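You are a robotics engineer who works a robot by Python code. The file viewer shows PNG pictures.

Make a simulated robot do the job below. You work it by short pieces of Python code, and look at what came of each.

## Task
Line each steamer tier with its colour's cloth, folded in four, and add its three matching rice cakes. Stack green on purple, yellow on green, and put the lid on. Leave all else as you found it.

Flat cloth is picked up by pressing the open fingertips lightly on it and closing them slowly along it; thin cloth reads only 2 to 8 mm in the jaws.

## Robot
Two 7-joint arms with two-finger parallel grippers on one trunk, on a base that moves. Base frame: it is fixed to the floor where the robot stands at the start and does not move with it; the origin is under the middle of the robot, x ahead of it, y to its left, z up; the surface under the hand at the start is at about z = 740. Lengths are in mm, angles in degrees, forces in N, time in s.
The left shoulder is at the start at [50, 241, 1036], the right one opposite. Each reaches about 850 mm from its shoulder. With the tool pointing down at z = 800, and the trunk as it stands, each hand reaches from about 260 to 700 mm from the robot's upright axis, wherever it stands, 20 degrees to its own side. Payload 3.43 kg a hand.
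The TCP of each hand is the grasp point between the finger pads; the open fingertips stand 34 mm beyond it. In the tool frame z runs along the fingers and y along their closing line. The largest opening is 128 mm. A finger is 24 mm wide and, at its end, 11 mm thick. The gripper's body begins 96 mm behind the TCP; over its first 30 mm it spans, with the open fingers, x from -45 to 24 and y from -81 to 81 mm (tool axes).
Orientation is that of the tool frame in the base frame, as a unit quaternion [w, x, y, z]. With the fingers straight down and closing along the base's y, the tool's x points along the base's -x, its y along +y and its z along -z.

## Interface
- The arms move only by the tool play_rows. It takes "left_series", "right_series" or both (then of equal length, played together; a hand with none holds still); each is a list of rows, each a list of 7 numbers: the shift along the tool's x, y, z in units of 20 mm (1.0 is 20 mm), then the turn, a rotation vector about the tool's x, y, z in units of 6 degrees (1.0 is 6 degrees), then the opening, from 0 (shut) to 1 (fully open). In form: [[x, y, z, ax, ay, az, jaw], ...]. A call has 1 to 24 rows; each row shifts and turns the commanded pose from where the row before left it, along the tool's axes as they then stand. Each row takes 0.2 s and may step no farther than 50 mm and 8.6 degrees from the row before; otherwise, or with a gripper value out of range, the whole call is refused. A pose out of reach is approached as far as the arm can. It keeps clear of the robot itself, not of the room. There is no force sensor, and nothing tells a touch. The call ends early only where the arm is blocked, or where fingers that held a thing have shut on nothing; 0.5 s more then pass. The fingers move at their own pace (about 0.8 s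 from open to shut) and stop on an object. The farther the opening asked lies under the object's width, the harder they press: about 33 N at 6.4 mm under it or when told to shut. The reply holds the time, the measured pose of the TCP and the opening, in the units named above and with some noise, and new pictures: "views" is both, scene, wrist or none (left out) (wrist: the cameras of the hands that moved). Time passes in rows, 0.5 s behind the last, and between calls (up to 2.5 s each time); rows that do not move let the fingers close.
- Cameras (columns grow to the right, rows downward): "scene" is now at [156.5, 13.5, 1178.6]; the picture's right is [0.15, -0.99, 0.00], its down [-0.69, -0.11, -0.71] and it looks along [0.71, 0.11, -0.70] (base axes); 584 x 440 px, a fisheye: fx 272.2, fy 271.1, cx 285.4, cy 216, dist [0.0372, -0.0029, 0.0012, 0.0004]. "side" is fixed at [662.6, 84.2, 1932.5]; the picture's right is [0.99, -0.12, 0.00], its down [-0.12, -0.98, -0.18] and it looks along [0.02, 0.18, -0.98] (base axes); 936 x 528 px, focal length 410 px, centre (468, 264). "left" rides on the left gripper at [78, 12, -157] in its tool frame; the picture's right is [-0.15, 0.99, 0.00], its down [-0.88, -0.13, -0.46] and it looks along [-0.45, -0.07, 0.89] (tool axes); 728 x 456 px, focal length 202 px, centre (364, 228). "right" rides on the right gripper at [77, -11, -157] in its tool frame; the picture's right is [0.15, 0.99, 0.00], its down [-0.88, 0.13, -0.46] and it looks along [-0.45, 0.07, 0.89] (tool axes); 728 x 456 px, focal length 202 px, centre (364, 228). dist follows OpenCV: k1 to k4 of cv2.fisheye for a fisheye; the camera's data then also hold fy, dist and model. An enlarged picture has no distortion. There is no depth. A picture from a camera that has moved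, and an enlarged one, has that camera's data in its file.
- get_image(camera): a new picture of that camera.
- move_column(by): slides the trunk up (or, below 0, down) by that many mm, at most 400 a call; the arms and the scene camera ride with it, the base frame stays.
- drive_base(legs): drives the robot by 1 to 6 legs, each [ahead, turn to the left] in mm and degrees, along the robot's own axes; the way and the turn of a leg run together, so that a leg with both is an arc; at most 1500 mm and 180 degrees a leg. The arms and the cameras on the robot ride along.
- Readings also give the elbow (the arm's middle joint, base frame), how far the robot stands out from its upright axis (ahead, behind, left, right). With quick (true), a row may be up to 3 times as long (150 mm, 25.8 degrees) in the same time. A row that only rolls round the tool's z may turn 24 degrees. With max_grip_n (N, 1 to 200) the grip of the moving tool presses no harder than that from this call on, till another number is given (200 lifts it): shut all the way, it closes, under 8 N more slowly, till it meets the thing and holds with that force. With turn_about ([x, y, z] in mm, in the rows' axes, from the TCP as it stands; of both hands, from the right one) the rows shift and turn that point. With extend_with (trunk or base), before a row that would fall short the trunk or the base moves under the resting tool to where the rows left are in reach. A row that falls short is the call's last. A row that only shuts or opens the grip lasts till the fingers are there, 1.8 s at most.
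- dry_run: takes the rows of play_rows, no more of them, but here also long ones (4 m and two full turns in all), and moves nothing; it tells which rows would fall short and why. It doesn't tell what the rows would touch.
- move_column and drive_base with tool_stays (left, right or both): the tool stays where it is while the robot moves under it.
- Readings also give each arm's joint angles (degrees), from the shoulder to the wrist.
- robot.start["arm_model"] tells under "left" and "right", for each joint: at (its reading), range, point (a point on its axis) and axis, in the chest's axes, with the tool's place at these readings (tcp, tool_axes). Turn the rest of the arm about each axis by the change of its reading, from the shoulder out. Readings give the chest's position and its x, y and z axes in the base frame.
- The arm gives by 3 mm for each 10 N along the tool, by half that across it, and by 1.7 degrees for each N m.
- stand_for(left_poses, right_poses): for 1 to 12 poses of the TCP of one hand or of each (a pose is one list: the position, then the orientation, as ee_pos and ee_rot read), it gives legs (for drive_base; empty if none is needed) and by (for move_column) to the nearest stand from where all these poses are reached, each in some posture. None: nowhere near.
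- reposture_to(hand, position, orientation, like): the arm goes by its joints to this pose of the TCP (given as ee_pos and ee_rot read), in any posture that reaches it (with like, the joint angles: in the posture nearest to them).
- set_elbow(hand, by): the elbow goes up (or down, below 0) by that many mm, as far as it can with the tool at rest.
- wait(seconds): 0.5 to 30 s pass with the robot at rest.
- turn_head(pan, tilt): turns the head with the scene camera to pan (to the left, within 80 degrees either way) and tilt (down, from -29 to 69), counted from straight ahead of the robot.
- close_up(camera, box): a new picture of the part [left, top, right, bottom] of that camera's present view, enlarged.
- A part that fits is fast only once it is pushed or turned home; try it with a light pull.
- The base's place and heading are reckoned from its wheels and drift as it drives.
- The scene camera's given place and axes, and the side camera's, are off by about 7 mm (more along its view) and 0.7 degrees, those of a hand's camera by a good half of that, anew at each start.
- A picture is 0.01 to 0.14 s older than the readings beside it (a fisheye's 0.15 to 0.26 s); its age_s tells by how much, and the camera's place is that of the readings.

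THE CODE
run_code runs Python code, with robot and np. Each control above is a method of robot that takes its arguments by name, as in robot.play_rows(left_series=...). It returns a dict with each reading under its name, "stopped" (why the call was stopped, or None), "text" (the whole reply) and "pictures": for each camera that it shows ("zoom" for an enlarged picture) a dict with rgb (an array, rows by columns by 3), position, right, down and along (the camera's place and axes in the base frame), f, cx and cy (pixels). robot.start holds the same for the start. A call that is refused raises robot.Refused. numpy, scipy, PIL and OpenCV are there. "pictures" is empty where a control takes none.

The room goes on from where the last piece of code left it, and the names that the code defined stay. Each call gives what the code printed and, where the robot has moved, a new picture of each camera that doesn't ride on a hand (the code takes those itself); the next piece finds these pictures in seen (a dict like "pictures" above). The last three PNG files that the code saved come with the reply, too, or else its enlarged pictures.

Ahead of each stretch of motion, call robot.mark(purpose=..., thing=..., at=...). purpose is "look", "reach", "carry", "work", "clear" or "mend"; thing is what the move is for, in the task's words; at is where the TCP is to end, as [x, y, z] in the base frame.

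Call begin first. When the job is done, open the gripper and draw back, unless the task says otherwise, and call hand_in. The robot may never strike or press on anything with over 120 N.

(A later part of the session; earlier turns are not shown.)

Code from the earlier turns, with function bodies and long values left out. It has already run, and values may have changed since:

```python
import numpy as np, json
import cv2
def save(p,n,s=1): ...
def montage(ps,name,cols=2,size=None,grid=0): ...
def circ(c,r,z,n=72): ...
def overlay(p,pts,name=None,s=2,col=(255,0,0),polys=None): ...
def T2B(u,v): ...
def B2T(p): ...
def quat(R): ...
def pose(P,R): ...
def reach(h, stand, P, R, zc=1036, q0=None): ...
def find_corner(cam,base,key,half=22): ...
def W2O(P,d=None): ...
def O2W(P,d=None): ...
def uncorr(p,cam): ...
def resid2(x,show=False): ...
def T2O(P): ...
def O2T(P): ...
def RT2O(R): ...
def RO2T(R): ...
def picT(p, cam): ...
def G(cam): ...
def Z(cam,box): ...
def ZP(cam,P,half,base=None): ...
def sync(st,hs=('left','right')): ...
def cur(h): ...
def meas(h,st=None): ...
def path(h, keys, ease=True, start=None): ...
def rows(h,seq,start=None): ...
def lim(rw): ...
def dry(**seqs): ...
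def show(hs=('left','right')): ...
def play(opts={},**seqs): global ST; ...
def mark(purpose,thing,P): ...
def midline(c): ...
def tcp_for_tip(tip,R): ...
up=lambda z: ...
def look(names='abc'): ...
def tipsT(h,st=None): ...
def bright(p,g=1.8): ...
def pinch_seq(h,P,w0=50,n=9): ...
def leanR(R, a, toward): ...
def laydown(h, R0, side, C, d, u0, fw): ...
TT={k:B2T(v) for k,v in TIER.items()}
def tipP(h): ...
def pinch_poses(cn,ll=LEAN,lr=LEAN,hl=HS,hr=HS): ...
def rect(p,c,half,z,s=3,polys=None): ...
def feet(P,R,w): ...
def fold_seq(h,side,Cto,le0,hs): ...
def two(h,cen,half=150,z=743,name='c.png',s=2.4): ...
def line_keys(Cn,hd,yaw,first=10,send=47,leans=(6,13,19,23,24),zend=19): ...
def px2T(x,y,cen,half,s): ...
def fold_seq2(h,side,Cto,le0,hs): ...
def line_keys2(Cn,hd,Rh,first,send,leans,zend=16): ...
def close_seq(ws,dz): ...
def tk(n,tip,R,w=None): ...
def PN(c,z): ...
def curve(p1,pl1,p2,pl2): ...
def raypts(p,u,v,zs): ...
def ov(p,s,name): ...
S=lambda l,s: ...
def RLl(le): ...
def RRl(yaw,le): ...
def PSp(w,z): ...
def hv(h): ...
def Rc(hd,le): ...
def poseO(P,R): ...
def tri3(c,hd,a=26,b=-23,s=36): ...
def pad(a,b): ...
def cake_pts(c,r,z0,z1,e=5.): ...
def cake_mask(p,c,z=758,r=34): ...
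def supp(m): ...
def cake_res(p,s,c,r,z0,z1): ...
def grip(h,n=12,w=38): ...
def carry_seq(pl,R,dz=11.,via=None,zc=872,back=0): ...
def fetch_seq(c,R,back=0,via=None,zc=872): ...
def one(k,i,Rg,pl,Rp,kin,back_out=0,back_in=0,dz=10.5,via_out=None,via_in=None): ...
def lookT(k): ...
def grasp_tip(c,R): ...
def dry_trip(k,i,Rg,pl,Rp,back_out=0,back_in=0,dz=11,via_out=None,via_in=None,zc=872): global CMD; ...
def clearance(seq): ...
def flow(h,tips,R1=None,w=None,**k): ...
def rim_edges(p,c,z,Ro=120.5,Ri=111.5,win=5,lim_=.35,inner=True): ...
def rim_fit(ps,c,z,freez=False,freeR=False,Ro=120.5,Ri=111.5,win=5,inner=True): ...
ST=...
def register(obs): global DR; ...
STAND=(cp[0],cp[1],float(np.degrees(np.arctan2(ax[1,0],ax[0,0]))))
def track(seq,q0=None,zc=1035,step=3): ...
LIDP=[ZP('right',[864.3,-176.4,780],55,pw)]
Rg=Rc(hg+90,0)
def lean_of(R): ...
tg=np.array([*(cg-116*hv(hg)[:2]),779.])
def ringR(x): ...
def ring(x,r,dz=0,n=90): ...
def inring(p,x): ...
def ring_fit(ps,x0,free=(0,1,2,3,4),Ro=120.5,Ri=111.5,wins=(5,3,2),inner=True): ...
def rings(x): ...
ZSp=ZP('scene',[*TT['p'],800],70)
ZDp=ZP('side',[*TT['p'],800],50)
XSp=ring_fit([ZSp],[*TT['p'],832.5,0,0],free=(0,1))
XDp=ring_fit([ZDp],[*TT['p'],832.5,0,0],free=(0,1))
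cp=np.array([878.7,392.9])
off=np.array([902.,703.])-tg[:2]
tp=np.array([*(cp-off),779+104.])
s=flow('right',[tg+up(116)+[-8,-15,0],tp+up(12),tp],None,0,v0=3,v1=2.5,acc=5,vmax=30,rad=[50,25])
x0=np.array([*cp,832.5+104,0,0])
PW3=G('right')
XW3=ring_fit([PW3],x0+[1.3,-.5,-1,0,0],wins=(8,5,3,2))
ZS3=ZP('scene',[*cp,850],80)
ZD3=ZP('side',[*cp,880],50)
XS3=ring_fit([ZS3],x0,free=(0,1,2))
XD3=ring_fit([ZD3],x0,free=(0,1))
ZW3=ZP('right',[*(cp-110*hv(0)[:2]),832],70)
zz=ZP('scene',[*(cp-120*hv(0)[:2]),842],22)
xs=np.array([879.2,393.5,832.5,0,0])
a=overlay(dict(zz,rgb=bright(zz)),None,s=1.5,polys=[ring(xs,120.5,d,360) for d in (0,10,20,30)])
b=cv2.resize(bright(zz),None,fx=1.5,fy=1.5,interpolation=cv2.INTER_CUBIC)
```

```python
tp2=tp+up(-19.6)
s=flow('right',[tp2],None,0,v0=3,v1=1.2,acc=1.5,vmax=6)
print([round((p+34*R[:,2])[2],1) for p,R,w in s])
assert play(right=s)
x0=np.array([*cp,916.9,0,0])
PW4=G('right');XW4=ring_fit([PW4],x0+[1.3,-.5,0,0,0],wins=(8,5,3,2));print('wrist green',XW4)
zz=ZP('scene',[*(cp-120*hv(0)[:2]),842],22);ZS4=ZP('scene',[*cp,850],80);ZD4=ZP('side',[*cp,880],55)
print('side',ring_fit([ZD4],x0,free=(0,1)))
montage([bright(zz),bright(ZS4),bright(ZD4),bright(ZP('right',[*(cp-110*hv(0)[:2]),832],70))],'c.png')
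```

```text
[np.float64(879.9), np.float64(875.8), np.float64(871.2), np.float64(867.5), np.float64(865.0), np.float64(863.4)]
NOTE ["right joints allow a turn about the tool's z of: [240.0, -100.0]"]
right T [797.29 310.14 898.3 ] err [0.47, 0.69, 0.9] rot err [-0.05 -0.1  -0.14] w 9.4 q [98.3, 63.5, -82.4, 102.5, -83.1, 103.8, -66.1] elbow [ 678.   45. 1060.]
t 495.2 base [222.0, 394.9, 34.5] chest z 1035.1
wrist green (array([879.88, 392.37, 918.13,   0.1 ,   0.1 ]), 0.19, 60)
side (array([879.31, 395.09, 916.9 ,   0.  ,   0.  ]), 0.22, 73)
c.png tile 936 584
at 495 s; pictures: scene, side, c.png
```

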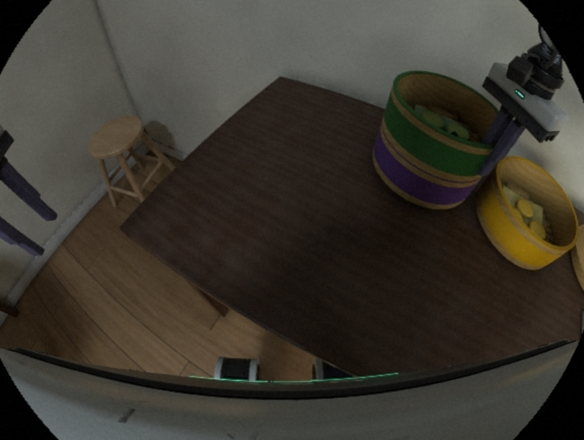

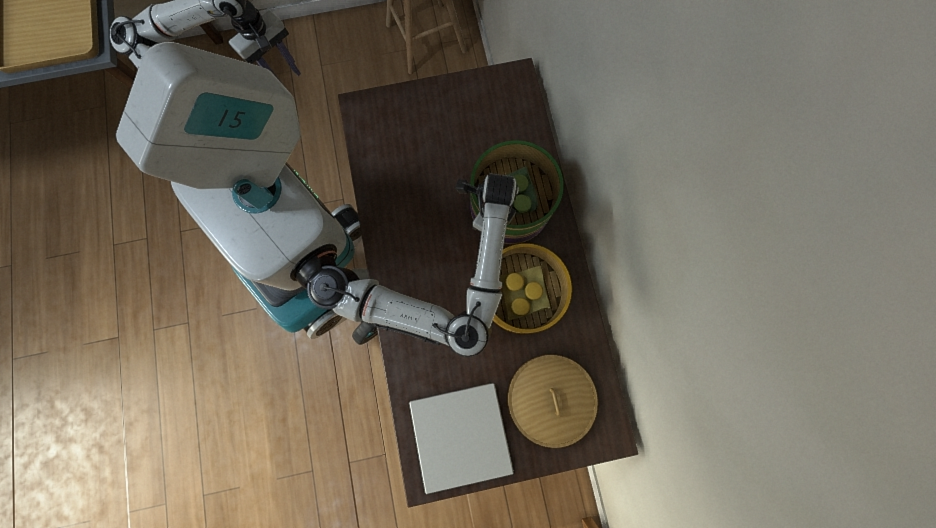

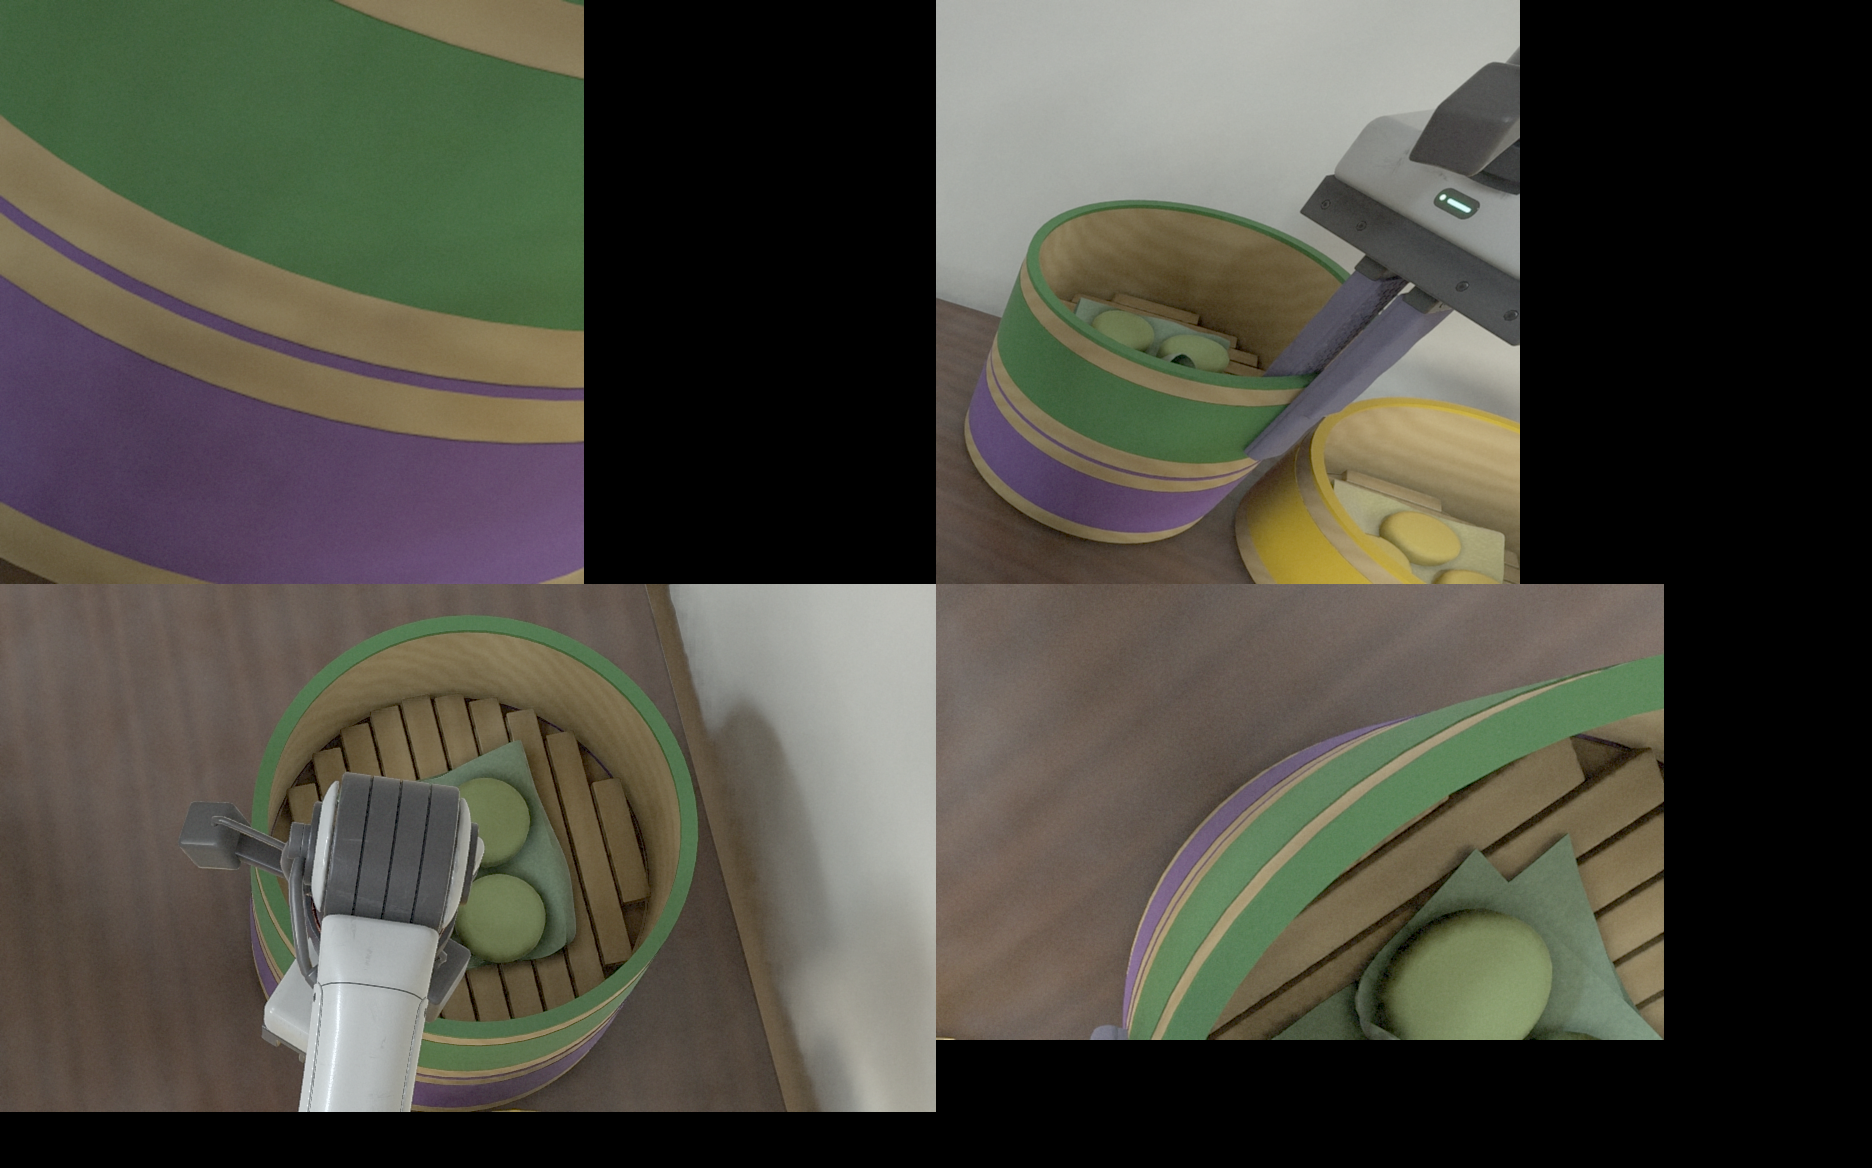

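```python
ZSy=ZP('scene',[*TT['y'],800],70);ZDy=ZP('side',[*TT['y'],800],50)
XSy=ring_fit([ZSy],[*TT['y'],832.5,0,0],free=(0,1));XDy=ring_fit([ZDy],[*TT['y'],832.5,0,0],free=(0,1));print('yellow scene',XSy,'side',XDy)
cy=np.array([855.8,132.9]);ty=np.array([*(cy-116*hv(46)[:2]),779.])
save(rect(ZDy,cy,135,765,3,feet(ty,Rg,34) if False else [circ(ty[:2]+23*hv(46)[:2],13,765),circ(cy,111.5,765)]),'c.png')
q=ST['right_joint angles']
for t in (ty,ty+up(100),ty+up(198),tp2+up(112),tp2+up(86)): print(t,reach('right',STAND,tcp_for_tip(t,Rg),Rg,1135,q))
```

```text
yellow scene (array([855.14, 132.87, 832.5 ,   0.  ,   0.  ]), 0.43, 86) side (array([855.61, 133.03, 832.5 ,   0.  ,   0.  ]), 0.19, 58)
[775.22  49.46 779.  ] (array([  86.,  102., -102.,  105.,  -93.,   74., -103.]), np.float64(0.0), 404)
[775.22  49.46 879.  ] (array([  94.,  105.,  -90.,  107.,  -90.,   93., -104.]), np.float64(0.0), 395)
[775.22  49.46 977.  ] (array([  99.,  100.,  -77.,  103.,  -86.,  112., -103.]), np.float64(0.0), 411)
[796.82 309.46 975.4 ] (array([100.,  63., -83., 102., -82., 105., -66.]), np.float64(0.0), 416)
[796.82 309.46 949.4 ] (array([ 97.,  64., -84., 103., -84., 102., -66.]), np.float64(0.0), 410)
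at 495 s; pictures: c.png
```

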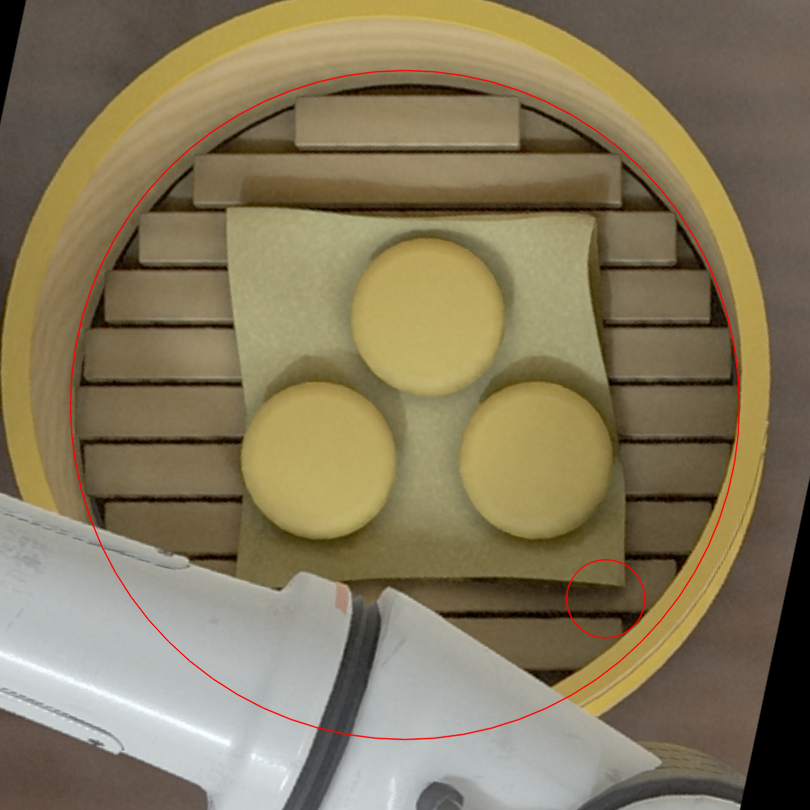

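```python
P,R0,_=cur('right')
mark('clear','green steamer tier',P+up(105));assert play(right=[(P,R0,34)])
ST=robot.move_column(by=105);print(ST['text']);sync(ST)
print(cur('right'),tipP('right'))
hy=25.;Ry=Rc(hy+90,0);cy=np.array([855.5,133.]);ty=np.array([*(cy-116*hv(hy)[:2]),779.])
zc=ST['chest position'][2]
s=flow('right',[ty+up(150)+[5,25,0],ty+up(85),ty],Ry,34,rad=[90,25],v1=2.5,rot=(.1,.6))
for p,R,w in s:
    t=p+34*R[:,2];print(t.round(),round(np.linalg.norm(t[:2]-cy)),round(np.linalg.norm(t[:2]-cp)))
track(s,zc=zc);r=dry(right=s)
ZD5=ZP('side',[*cp,880],55);print('side green',ring_fit([ZD5],[*cp,918,0,0],free=(0,1)))
pw=G('right');print('wrist green',ring_fit([pw],[*cp,918,0,0]))
montage([bright(ZD5),bright(ZP('scene',[*cp,850],80)),bright(pw)],'c.png')
```

```text
NOTE ["right joints allow a turn about the tool's z of: [240.0, -100.0]"]
right T [797.4  310.23 897.4 ] err [0.58, 0.78, -0.0] rot err [-0.05 -0.1  -0.14] w 34.4 q [98.2, 63.5, -82.4, 102.5, -83.2, 103.7, -66.1] elbow [ 678.   45. 1060.]
t 496.1 base [222.0, 394.9, 34.5] chest z 1035.1
time_s: 498.0
left_ee_pos: [263.1, 863.1, 1018.0]
left_ee_rot: [0.018, 0.894, -0.446, 0.038]
left_grip_width: 48.3
left_joint angles: [126.4, 89.5, -102.0, 127.3, -70.7, 105.6, -46.1]
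left_elbow: [-32.0, 888.0, 1150.0]
right_ee_pos: [777.5, 365.9, 1002.0]
right_ee_rot: [0.001, 0.336, 0.942, 0.0]
right_grip_width: 34.4
right_joint angles: [99.7, 63.6, -84.4, 102.5, -82.7, 102.9, -66.2]
right_elbow: [680.0, 90.0, 1168.0]
trunk travel left (down, up): [-311.0, 90.0]
robot x, y, heading: [222.0, 394.9, 34.5]
stands out: [510.0, 280.0, 610.0, 570.0]
chest position: [223.3, 394.6, 1140.4]
chest axes: [[0.8232, 0.5677, -0.0001], [-0.5677, 0.8232, 0.0], [0.0001, 0.0001, 1.0]]
head pan, tilt: [0.1, 58.0]
(array([ 797.5 ,  310.23, 1002.  ]), array([[-0.72,  0.7 ,  0.  ],
       [ 0.7 ,  0.72, -0.  ],
       [-0.  ,  0.  , -1.  ]]), 34) [797.56 310.2  968.  ]
[796. 301. 966.] 178 124
[792. 284. 963.] 163 140
[786. 257. 958.] 142 164
[779. 223. 951.] 118 197
[770. 180. 943.] 97 239
[762. 140. 931.] 94 279
[756. 111. 915.] 102 308
[753.  95. 893.] 110 323
[751.  86. 860.] 115 333
[750.  84. 826.] 116 335
[750.  84. 802.] 116 335
[750.  84. 786.] 116 335
[750.  84. 779.] 116 335
0 [796. 301. 966.] [100.  65. -84. 104. -83. 103. -67.] 0.0 409
3 [779. 223. 951.] [ 99.  80. -85. 111. -83. 103. -66.] 0.0 378
6 [756. 111. 915.] [ 97. 100. -87. 115. -87.  99. -72.] 0.0 360
9 [750.  84. 826.] [ 91. 105. -99. 115. -94.  83. -75.] 0.0 362
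12 [750.  84. 779.] [  87.  102. -105.  113.  -97.   73.  -74.] 0.0 371
right 13 rows, max step (np.float64(44.4), np.float64(3.9))
every row is in reach
side green (array([878.95, 394.8 , 918.  ,   0.  ,   0.  ]), 0.24, 70)
wrist green (array([879.42, 391.97, 919.86,  -0.18,   0.8 ]), 0.23, 68)
c.png tile 936 584
at 498 s; pictures: scene, side, c.png
```

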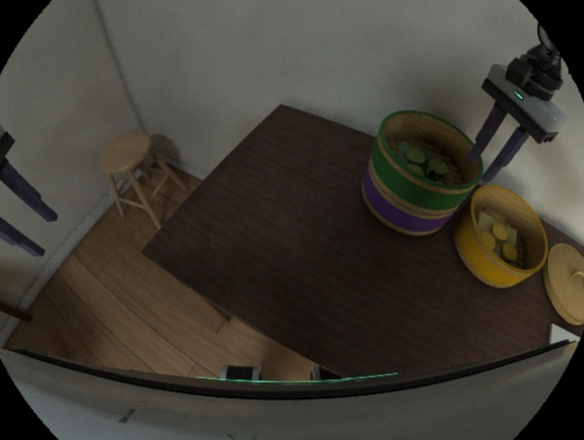

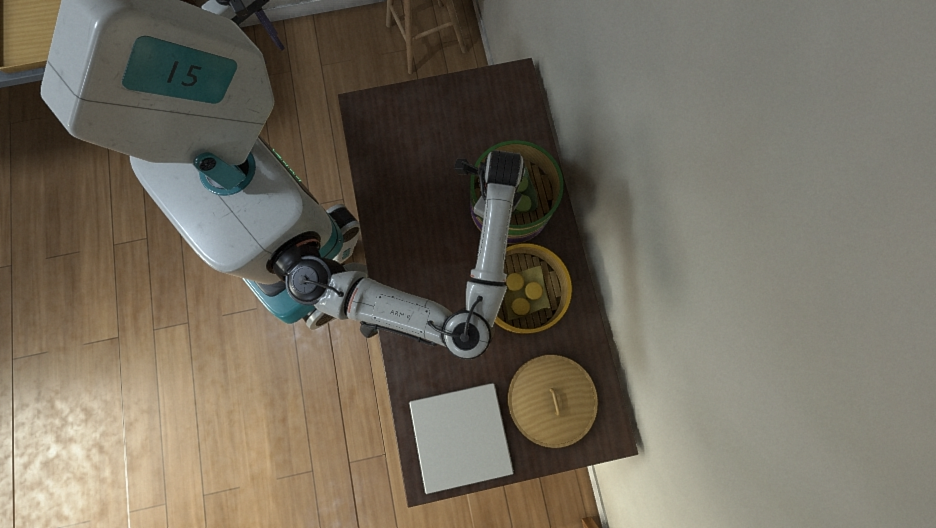

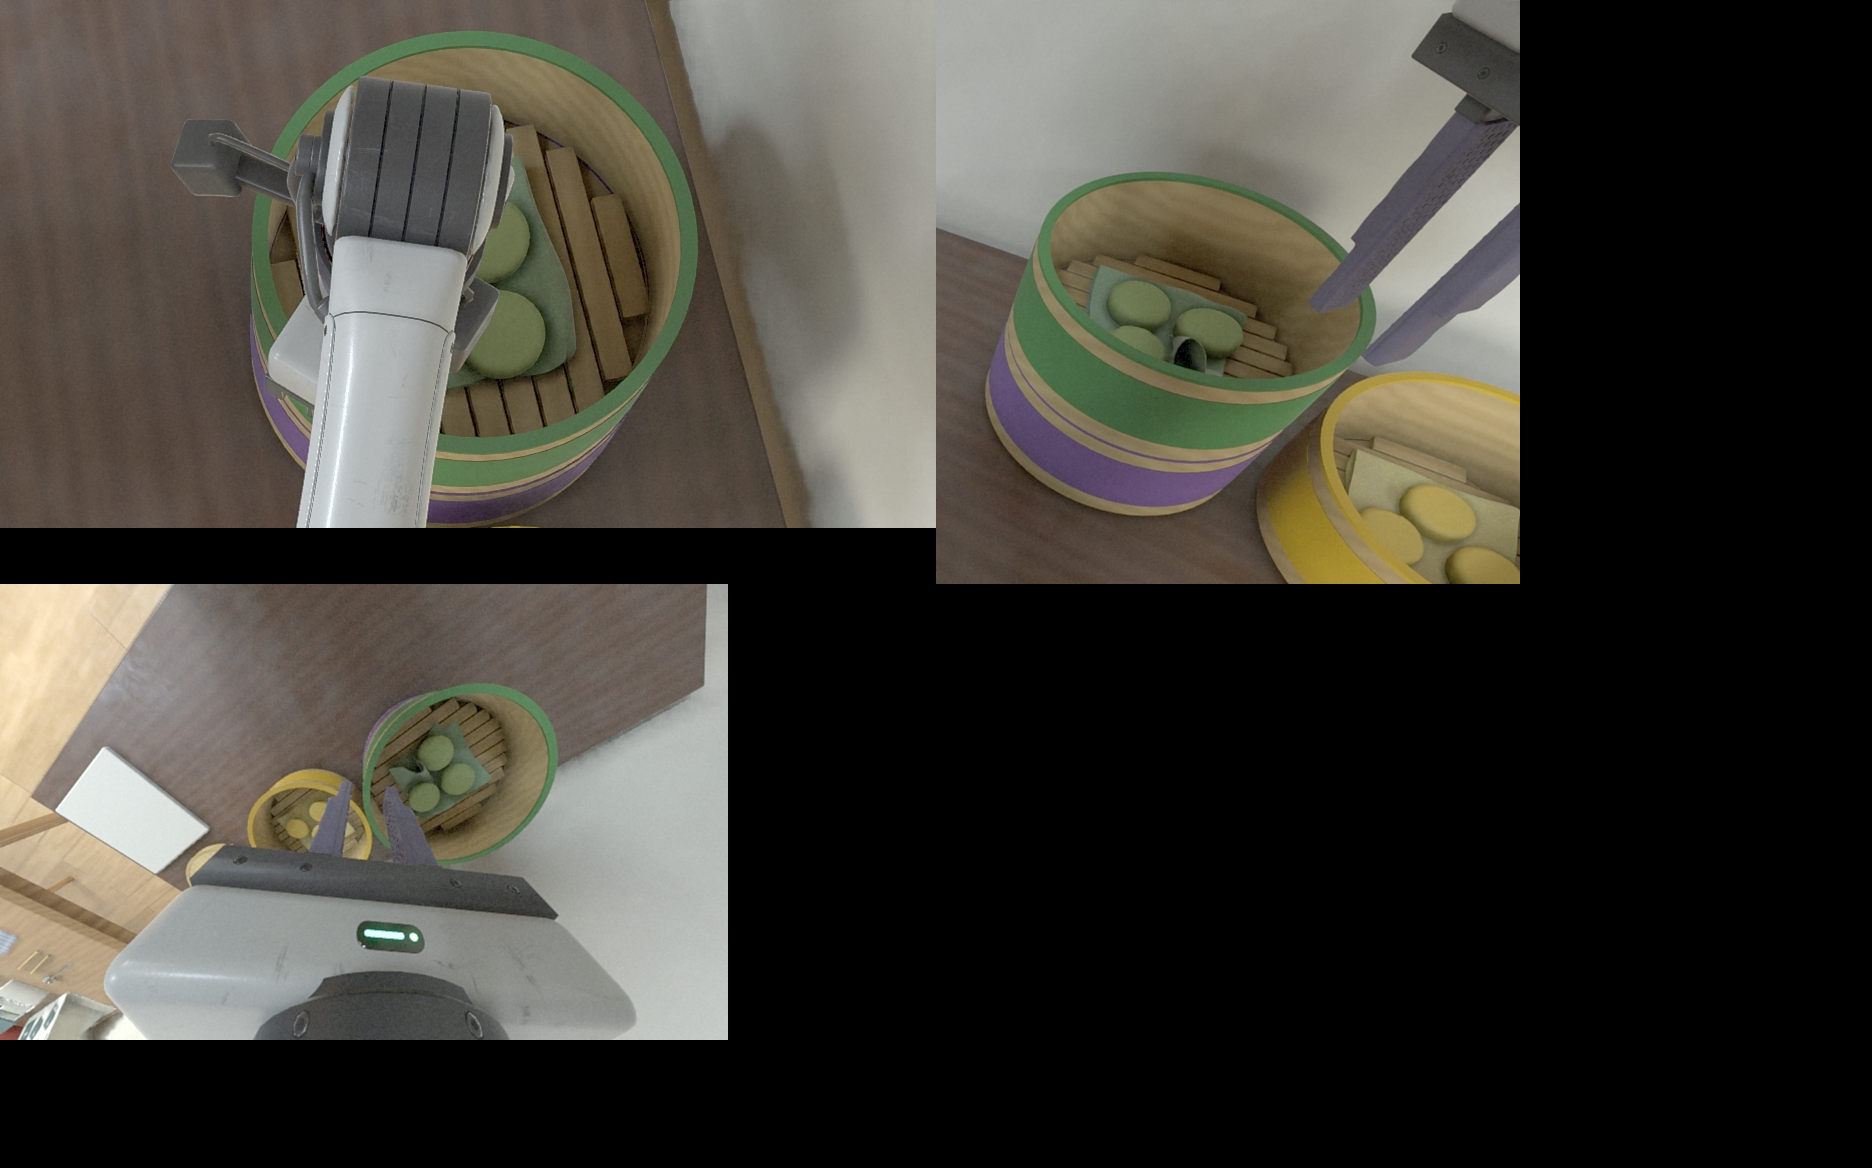

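```python
mark('reach','yellow steamer tier',s[-1][0]);assert play(right=s)
pw=G('right');XY0=ring_fit([pw],[*cy,832,0,0],wins=(8,5,3,2));print('wrist yellow',XY0)
montage([overlay(pw,None,s=1,polys=rings(XY0[0])),bright(ZP('scene',[*cy,820],70))],'c.png')
```

```text
NOTE ["right joints allow a turn about the tool's z of: [240.0, -90.0]"]
right T [751.06  83.86 813.7 ] err [0.69, -0.12, 0.7] rot err [-0.09  0.07  0.12] w 34.4 q [83.2, 102.2, -101.4, 112.8, -95.9, 73.0, -74.1] elbow [ 523.  -89. 1140.]
t 500.9 base [222.0, 394.9, 34.5] chest z 1138.6
wrist yellow (array([855.01, 131.98, 832.67,   0.16,   0.38]), 0.03, 64)
c.png tile 728 584
at 501 s; pictures: scene, side, c.png
```

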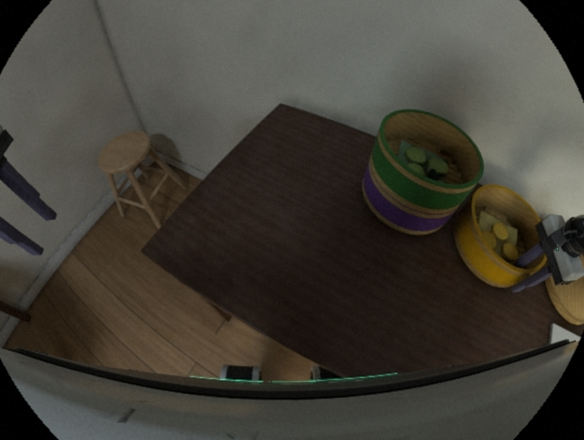

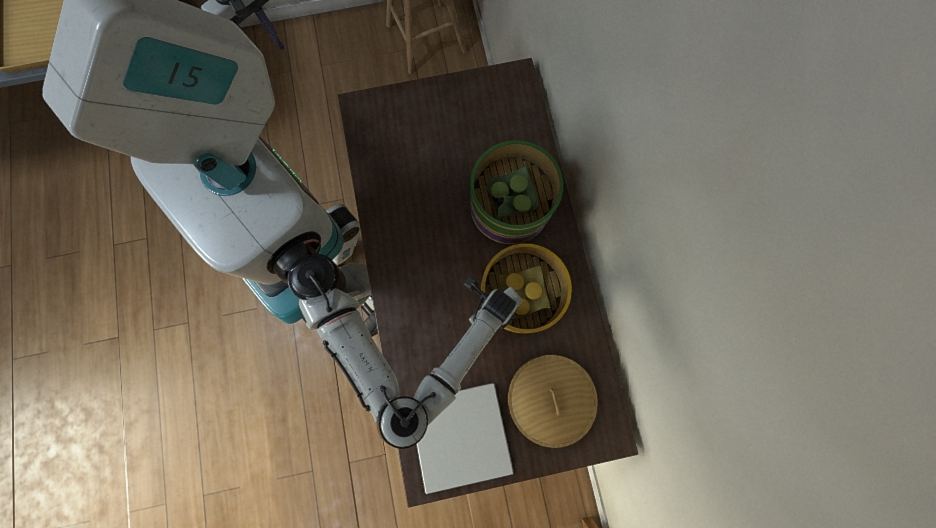

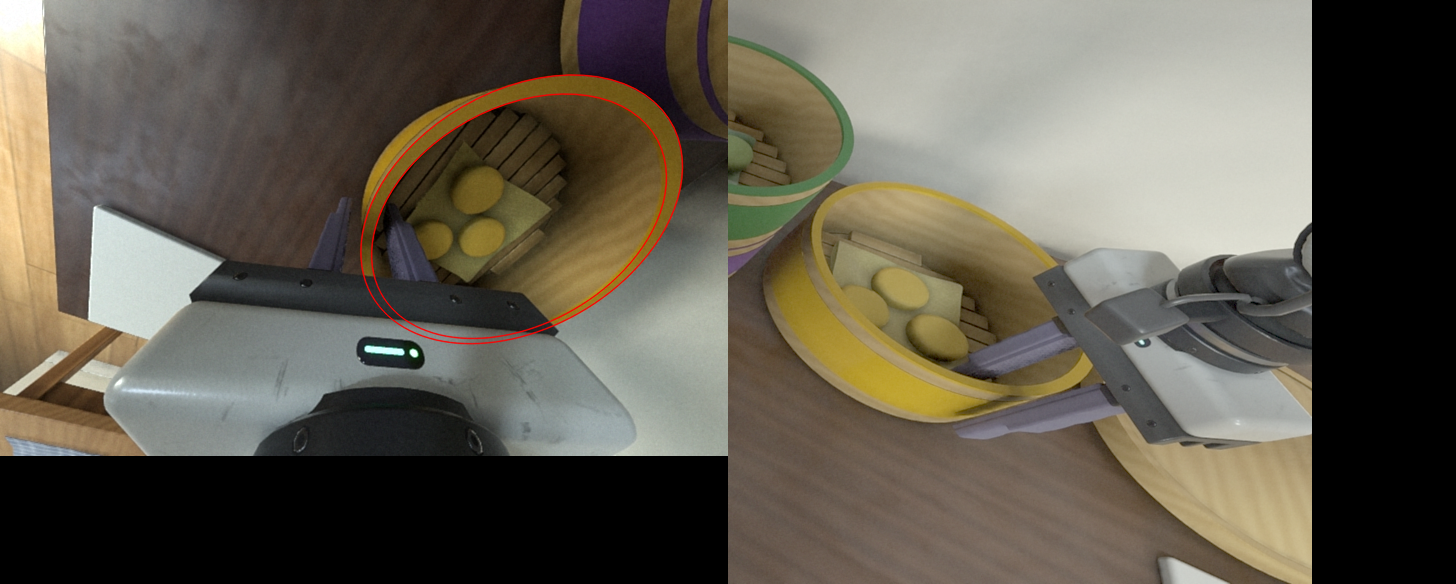

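```python
w=grip('right',200,0);print('w',w);assert 6<w<13
pw=G('right');XY1=ring_fit([pw],XY0[0]);MY1=meas('right');print('wrist yellow gripped',XY1)
ZSg=ZP('scene',[*cp,880],70);ZDg=ZP('side',[*cp,900],55)
XSg=ring_fit([ZSg],[*cp,918.2,0,0],free=(0,1));XDg=ring_fit([ZDg],[*cp,918.2,0,0],free=(0,1));print('green scene',XSg,'side',XDg)
# wrist-camera reading of the seated green tier was (879.88,392.37) with tool err (0.47,0.69)
offy=XY1[0][:2]-MY1[0][:2];print('offset in hand',offy,'green had',XW4[0][:2]-np.array([797.29,310.14]),np.linalg.norm(offy))
tq=np.array([*(np.array([879.6,392.4])-offy-[.6,.3]),779+171.6+18])
s=flow('right',[ty+up(150)+[-3,-16,0],ty+up(208)+[-3,-12,0],tq+up(12),tq],None,0,v0=2,v1=2.5,acc=4,vmax=28,rad=[40,40,25])
for p,R,w in s:
    t=p+34*R[:,2];print(t.round(),'gap',round(np.linalg.norm(t[:2]+offy-cp)-242),'foot over rim',round(t[2]-39-918.4))
track(s,zc=1139);r=dry(right=s)
montage([bright(ZSg),bright(ZDg)],'c.png')
```

```text
NOTE ["right joints allow a turn about the tool's z of: [240.0, -90.0]"]
right T [750.93  83.57 813.6 ] err [0.56, -0.41, 0.6] rot err [-0.07 -0.09 -0.14] w 8.6 q [83.2, 102.3, -101.4, 112.8, -95.9, 72.9, -73.8] elbow [ 522.  -89. 1140.]
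t 501.8 base [222.0, 394.9, 34.5] chest z 1138.6
w 8.6
wrist yellow gripped (array([856.07, 132.48, 832.54,   0.25,   0.38]), 0.04, 61)
green scene (array([879.17, 393.87, 918.2 ,   0.  ,   0.  ]), 0.33, 87) side (array([878.79, 394.64, 918.2 ,   0.  ,   0.  ]), 0.25, 82)
offset in hand [105.14  48.92] green had [82.59 82.23] 115.95807608537123
[750.  84. 783.] gap 19 foot over rim -175
[750.  83. 791.] gap 20 foot over rim -167
[750.  82. 802.] gap 22 foot over rim -155
[750.  80. 817.] gap 23 foot over rim -140
[749.  78. 837.] gap 25 foot over rim -121
[749.  75. 860.] gap 28 foot over rim -98
[748.  73. 886.] gap 31 foot over rim -71
[748.  70. 913.] gap 33 foot over rim -44
[747.  69. 940.] gap 34 foot over rim -17
[747.  71. 963.] gap 32 foot over rim 6
[748.  82. 980.] gap 21 foot over rim 22
[750. 103. 986.] gap 0 foot over rim 28
[753. 129. 986.] gap -26 foot over rim 28
[756. 156. 985.] gap -53 foot over rim 28
[758. 184. 984.] gap -81 foot over rim 27
[761. 211. 984.] gap -108 foot over rim 26
[764. 238. 983.] gap -136 foot over rim 26
[766. 265. 982.] gap -163 foot over rim 25
[769. 289. 982.] gap -186 foot over rim 24
[770. 308. 981.] gap -206 foot over rim 24
[772. 324. 979.] gap -222 foot over rim 22
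[773. 336. 977.] gap -234 foot over rim 20
[774. 343. 973.] gap -241 foot over rim 15
[774. 343. 969.] gap -241 foot over rim 11
0 [750.  84. 783.] [  83.  103. -101.  113.  -96.   73.  -74.] 0.0 370
3 [750.  80. 817.] [ 86. 105. -96. 114. -93.  80. -75.] 0.0 364
6 [748.  73. 886.] [ 90. 107. -87. 115. -89.  93. -77.] 0.0 362
9 [747.  71. 963.] [ 95. 104. -76. 112. -84. 108. -76.] 0.0 373
12 [753. 129. 986.] [ 96.  95. -73. 113. -81. 111. -65.] 0.0 369
15 [761. 211. 984.] [ 96.  82. -74. 113. -80. 109. -52.] 0.0 369
18 [769. 289. 982.] [ 96.  68. -75. 109. -81. 108. -42.] 0.0 385
21 [773. 336. 977.] [ 95.  60. -76. 105. -83. 107. -38.] 0.0 401
23 [774. 343. 969.] [ 94.  59. -77. 105. -83. 105. -38.] 0.0 403
right 24 rows, max step (np.float64(27.5), np.float64(0.0))
every row is in reach
c.png tile 936 584
at 502 s; pictures: scene, side, c.png
```

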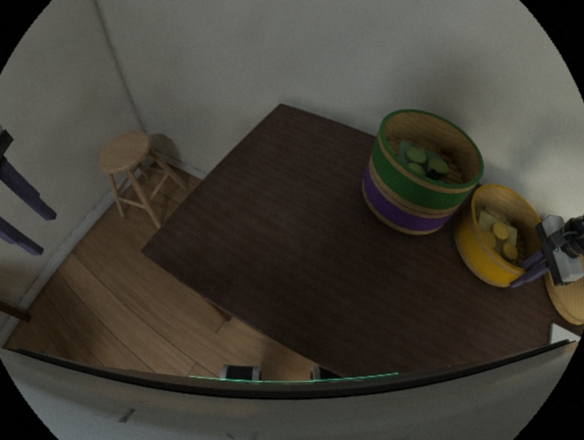

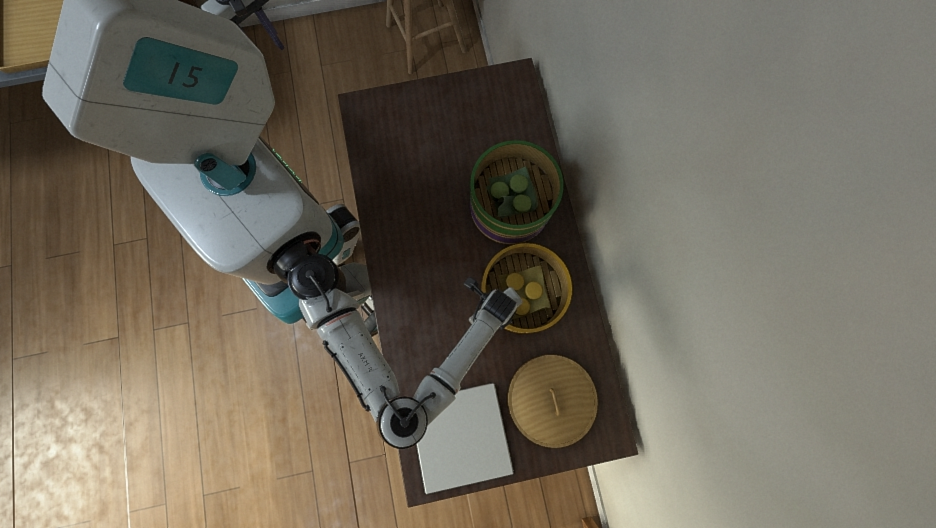

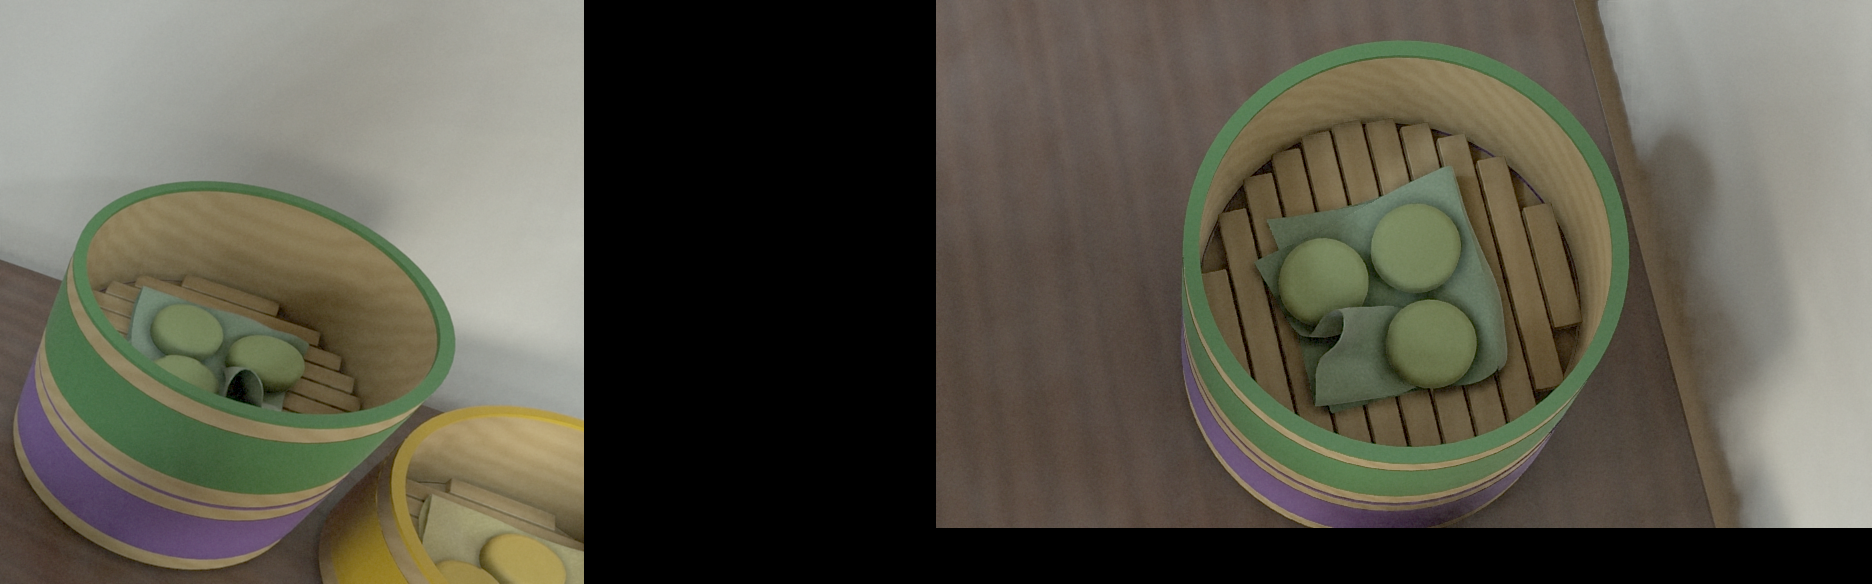

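```python
mark('carry','yellow steamer tier',s[-1][0]+up(-18));assert play(right=s)
x0=np.array([*cp,832.5+171.6+18,0,0])
pw=G('right');XY2=ring_fit([pw],x0+[1,-.5,0,0,0],wins=(8,5,3,2));print('wrist yellow',XY2)
ZS6=ZP('scene',[*cp,930],85);ZD6=ZP('side',[*cp,980],62)
print('scene',ring_fit([ZS6],x0,free=(0,1)),'side',ring_fit([ZD6],x0,free=(0,1)))
zz=ZP('scene',[*(cp-120*hv(0)[:2]),928],22);xs=np.array([879.2,393.9,918.2,0,0])
ZW=ZP('right',[*(cp-110*hv(-20)[:2]),918],70)
montage([overlay(dict(zz,rgb=bright(zz)),None,s=1,polys=[ring(xs,120.5,d,360) for d in (0,10,20,30)]),bright(ZS6),overlay(dict(ZD6,rgb=bright(ZD6)),None,s=1,polys=rings(x0)),overlay(dict(ZW,rgb=bright(ZW)),None,s=1,polys=rings(np.array([879.7,392.4,918.2,0,0]))[:1])],'c.png')
```

```text
NOTE ["right joints allow a turn about the tool's z of: [210.0, -130.0]"]
right T [ 774.44  342.2  1003.1 ] err [0.57, -0.98, 0.5] rot err [0.07 0.09 0.21] w 8.5 q [95.9, 59.4, -79.0, 105.2, -82.7, 104.5, -38.4] elbow [ 689.   65. 1161.]
t 507.0 base [222.0, 394.9, 34.5] chest z 1139.7
wrist yellow (array([ 878.88,  391.99, 1021.87,    0.28,    0.39]), 0.18, 63)
scene (array([ 880.46,  393.96, 1022.1 ,    0.  ,    0.  ]), 0.5, 64) side (array([ 877.73,  395.37, 1022.1 ,    0.  ,    0.  ]), 0.39, 66)
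c.png tile 936 584
at 507 s; pictures: scene, side, c.png
```

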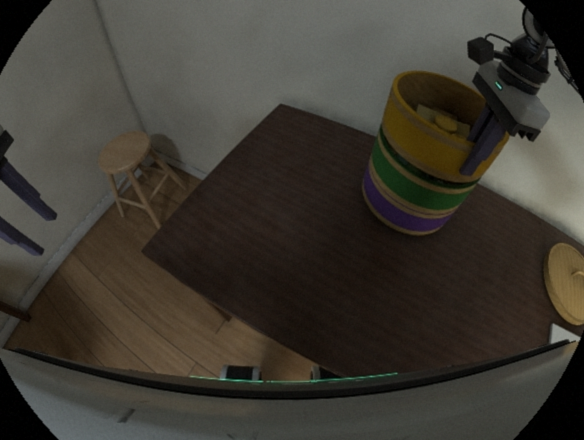

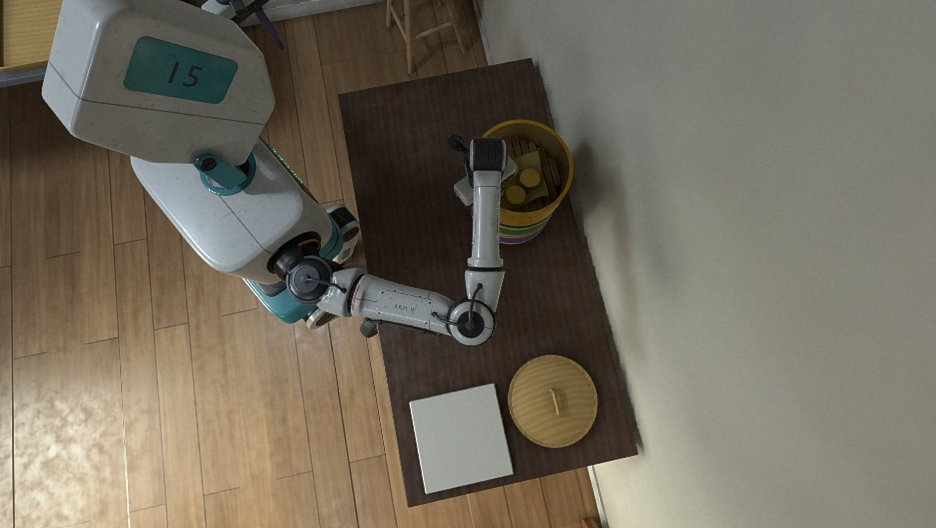

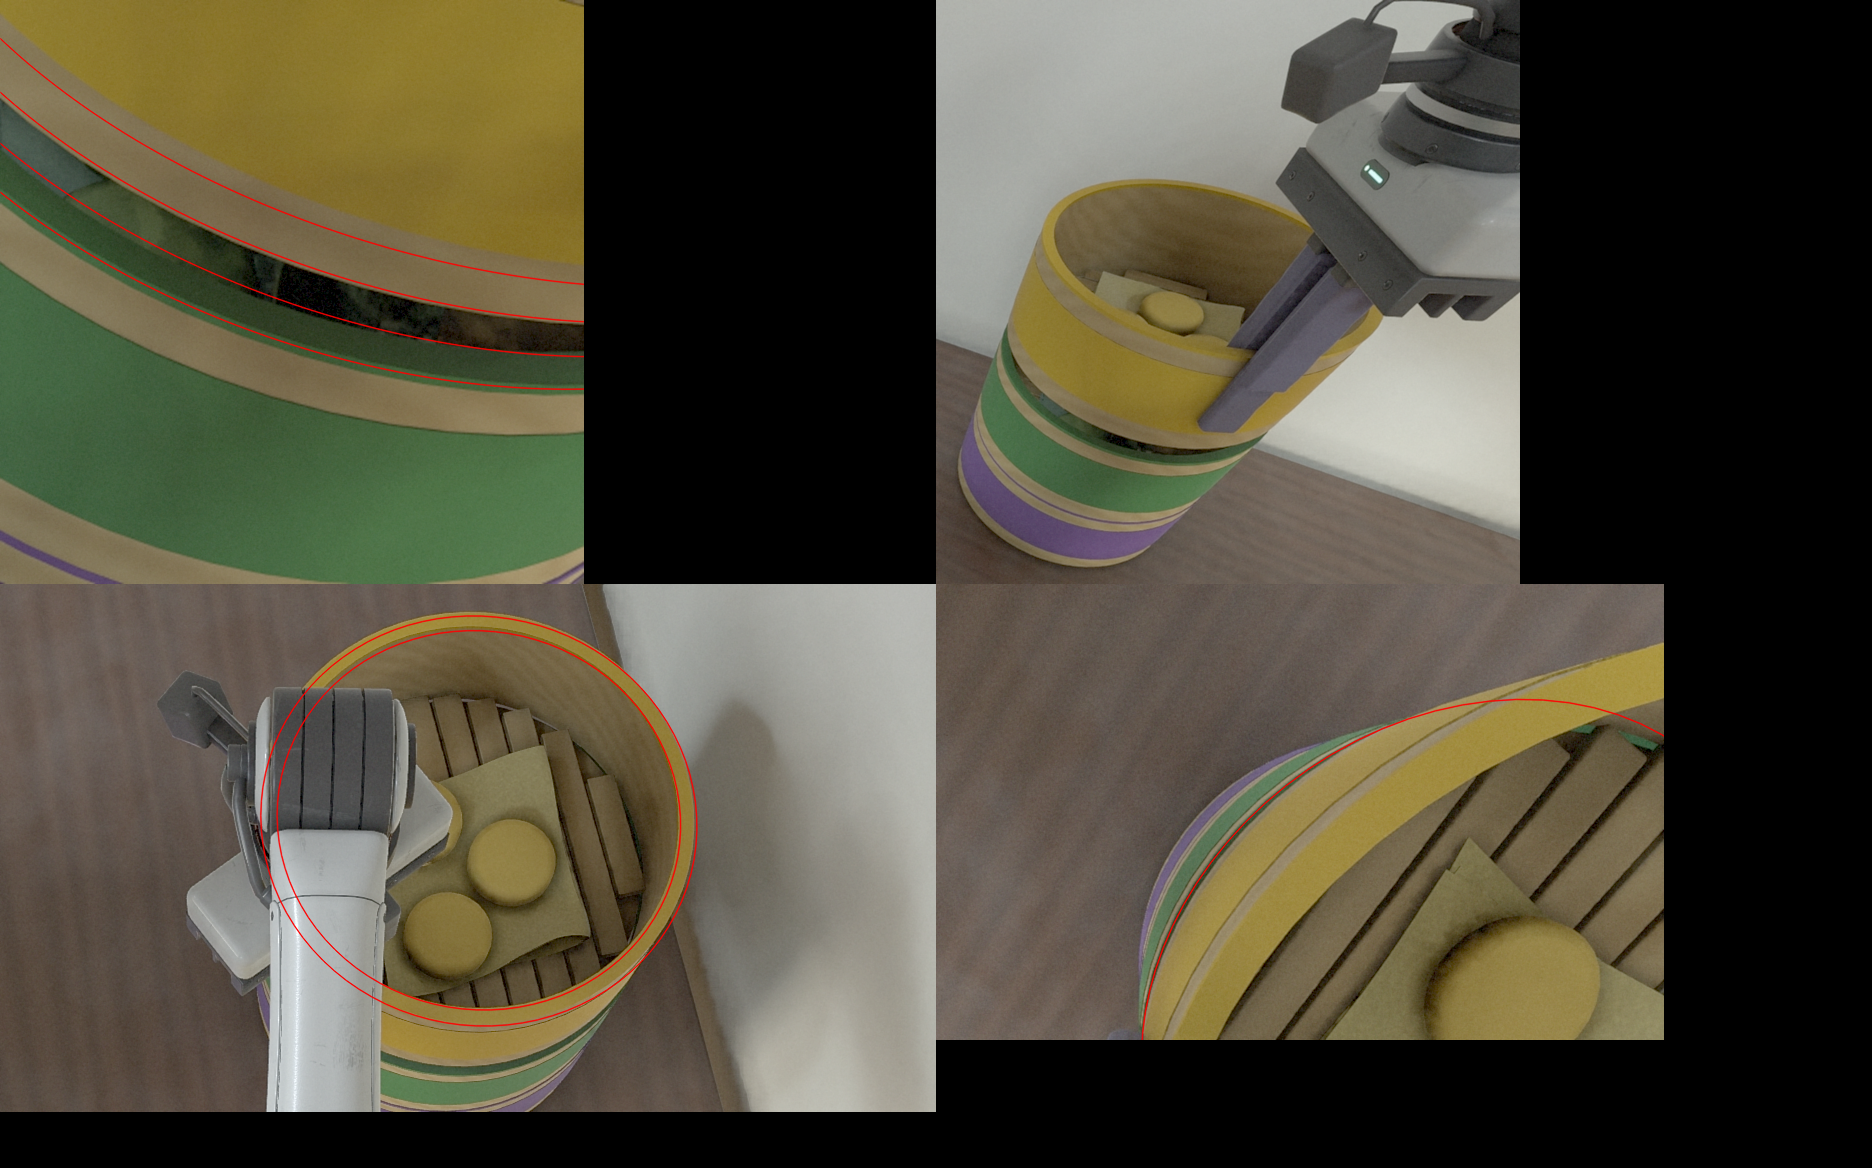

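```python
tq2=tq+[.7,.3,-18.5]
s=flow('right',[tq2],None,0,v0=3,v1=1.2,acc=1.5,vmax=6)
assert play(right=s)
x0=np.array([*cp,1004,0,0])
pw=G('right');XY3=ring_fit([pw],x0+[1,-.5,0,0,0],wins=(8,5,3,2));print('wrist yellow',XY3)
ZS7=ZP('scene',[*cp,930],85);ZD7=ZP('side',[*cp,980],62)
XD7=ring_fit([ZD7],x0,free=(0,1));XS7=ring_fit([ZS7],x0,free=(0,1));print('scene',XS7,'side',XD7)
zz=ZP('scene',[*(cp-120*hv(0)[:2]),920],30)
cl=np.array([864.3,-176.4]);ZL=ZP('side',[*cl,770],50);ZLs=ZP('scene',[*cl,780],45)
montage([bright(zz),bright(ZS7),bright(ZL),bright(ZLs)],'c.png')
montage([bright(LIDP[0])],'b.png')
```

```text
NOTE ["right joints allow a turn about the tool's z of: [210.0, -130.0]"]
right T [774.8  342.98 985.6 ] err [0.24, -0.51, 1.5] rot err [-0.04 -0.25  0.12] w 8.5 q [93.9, 59.8, -79.8, 106.2, -84.5, 102.4, -38.2] elbow [ 689.   63. 1155.]
t 508.3 base [222.0, 394.9, 34.5] chest z 1139.8
wrist yellow (array([ 879.24,  392.62, 1004.78,    0.14,    0.14]), 0.19, 63)
scene (array([ 881.14,  394.67, 1004.  ,    0.  ,    0.  ]), 0.5, 57) side (array([ 878.71,  396.28, 1004.  ,    0.  ,    0.  ]), 0.37, 65)
c.png tile 936 584
b.png tile 728 456
at 508 s; pictures: scene, side, c.png, b.png
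```

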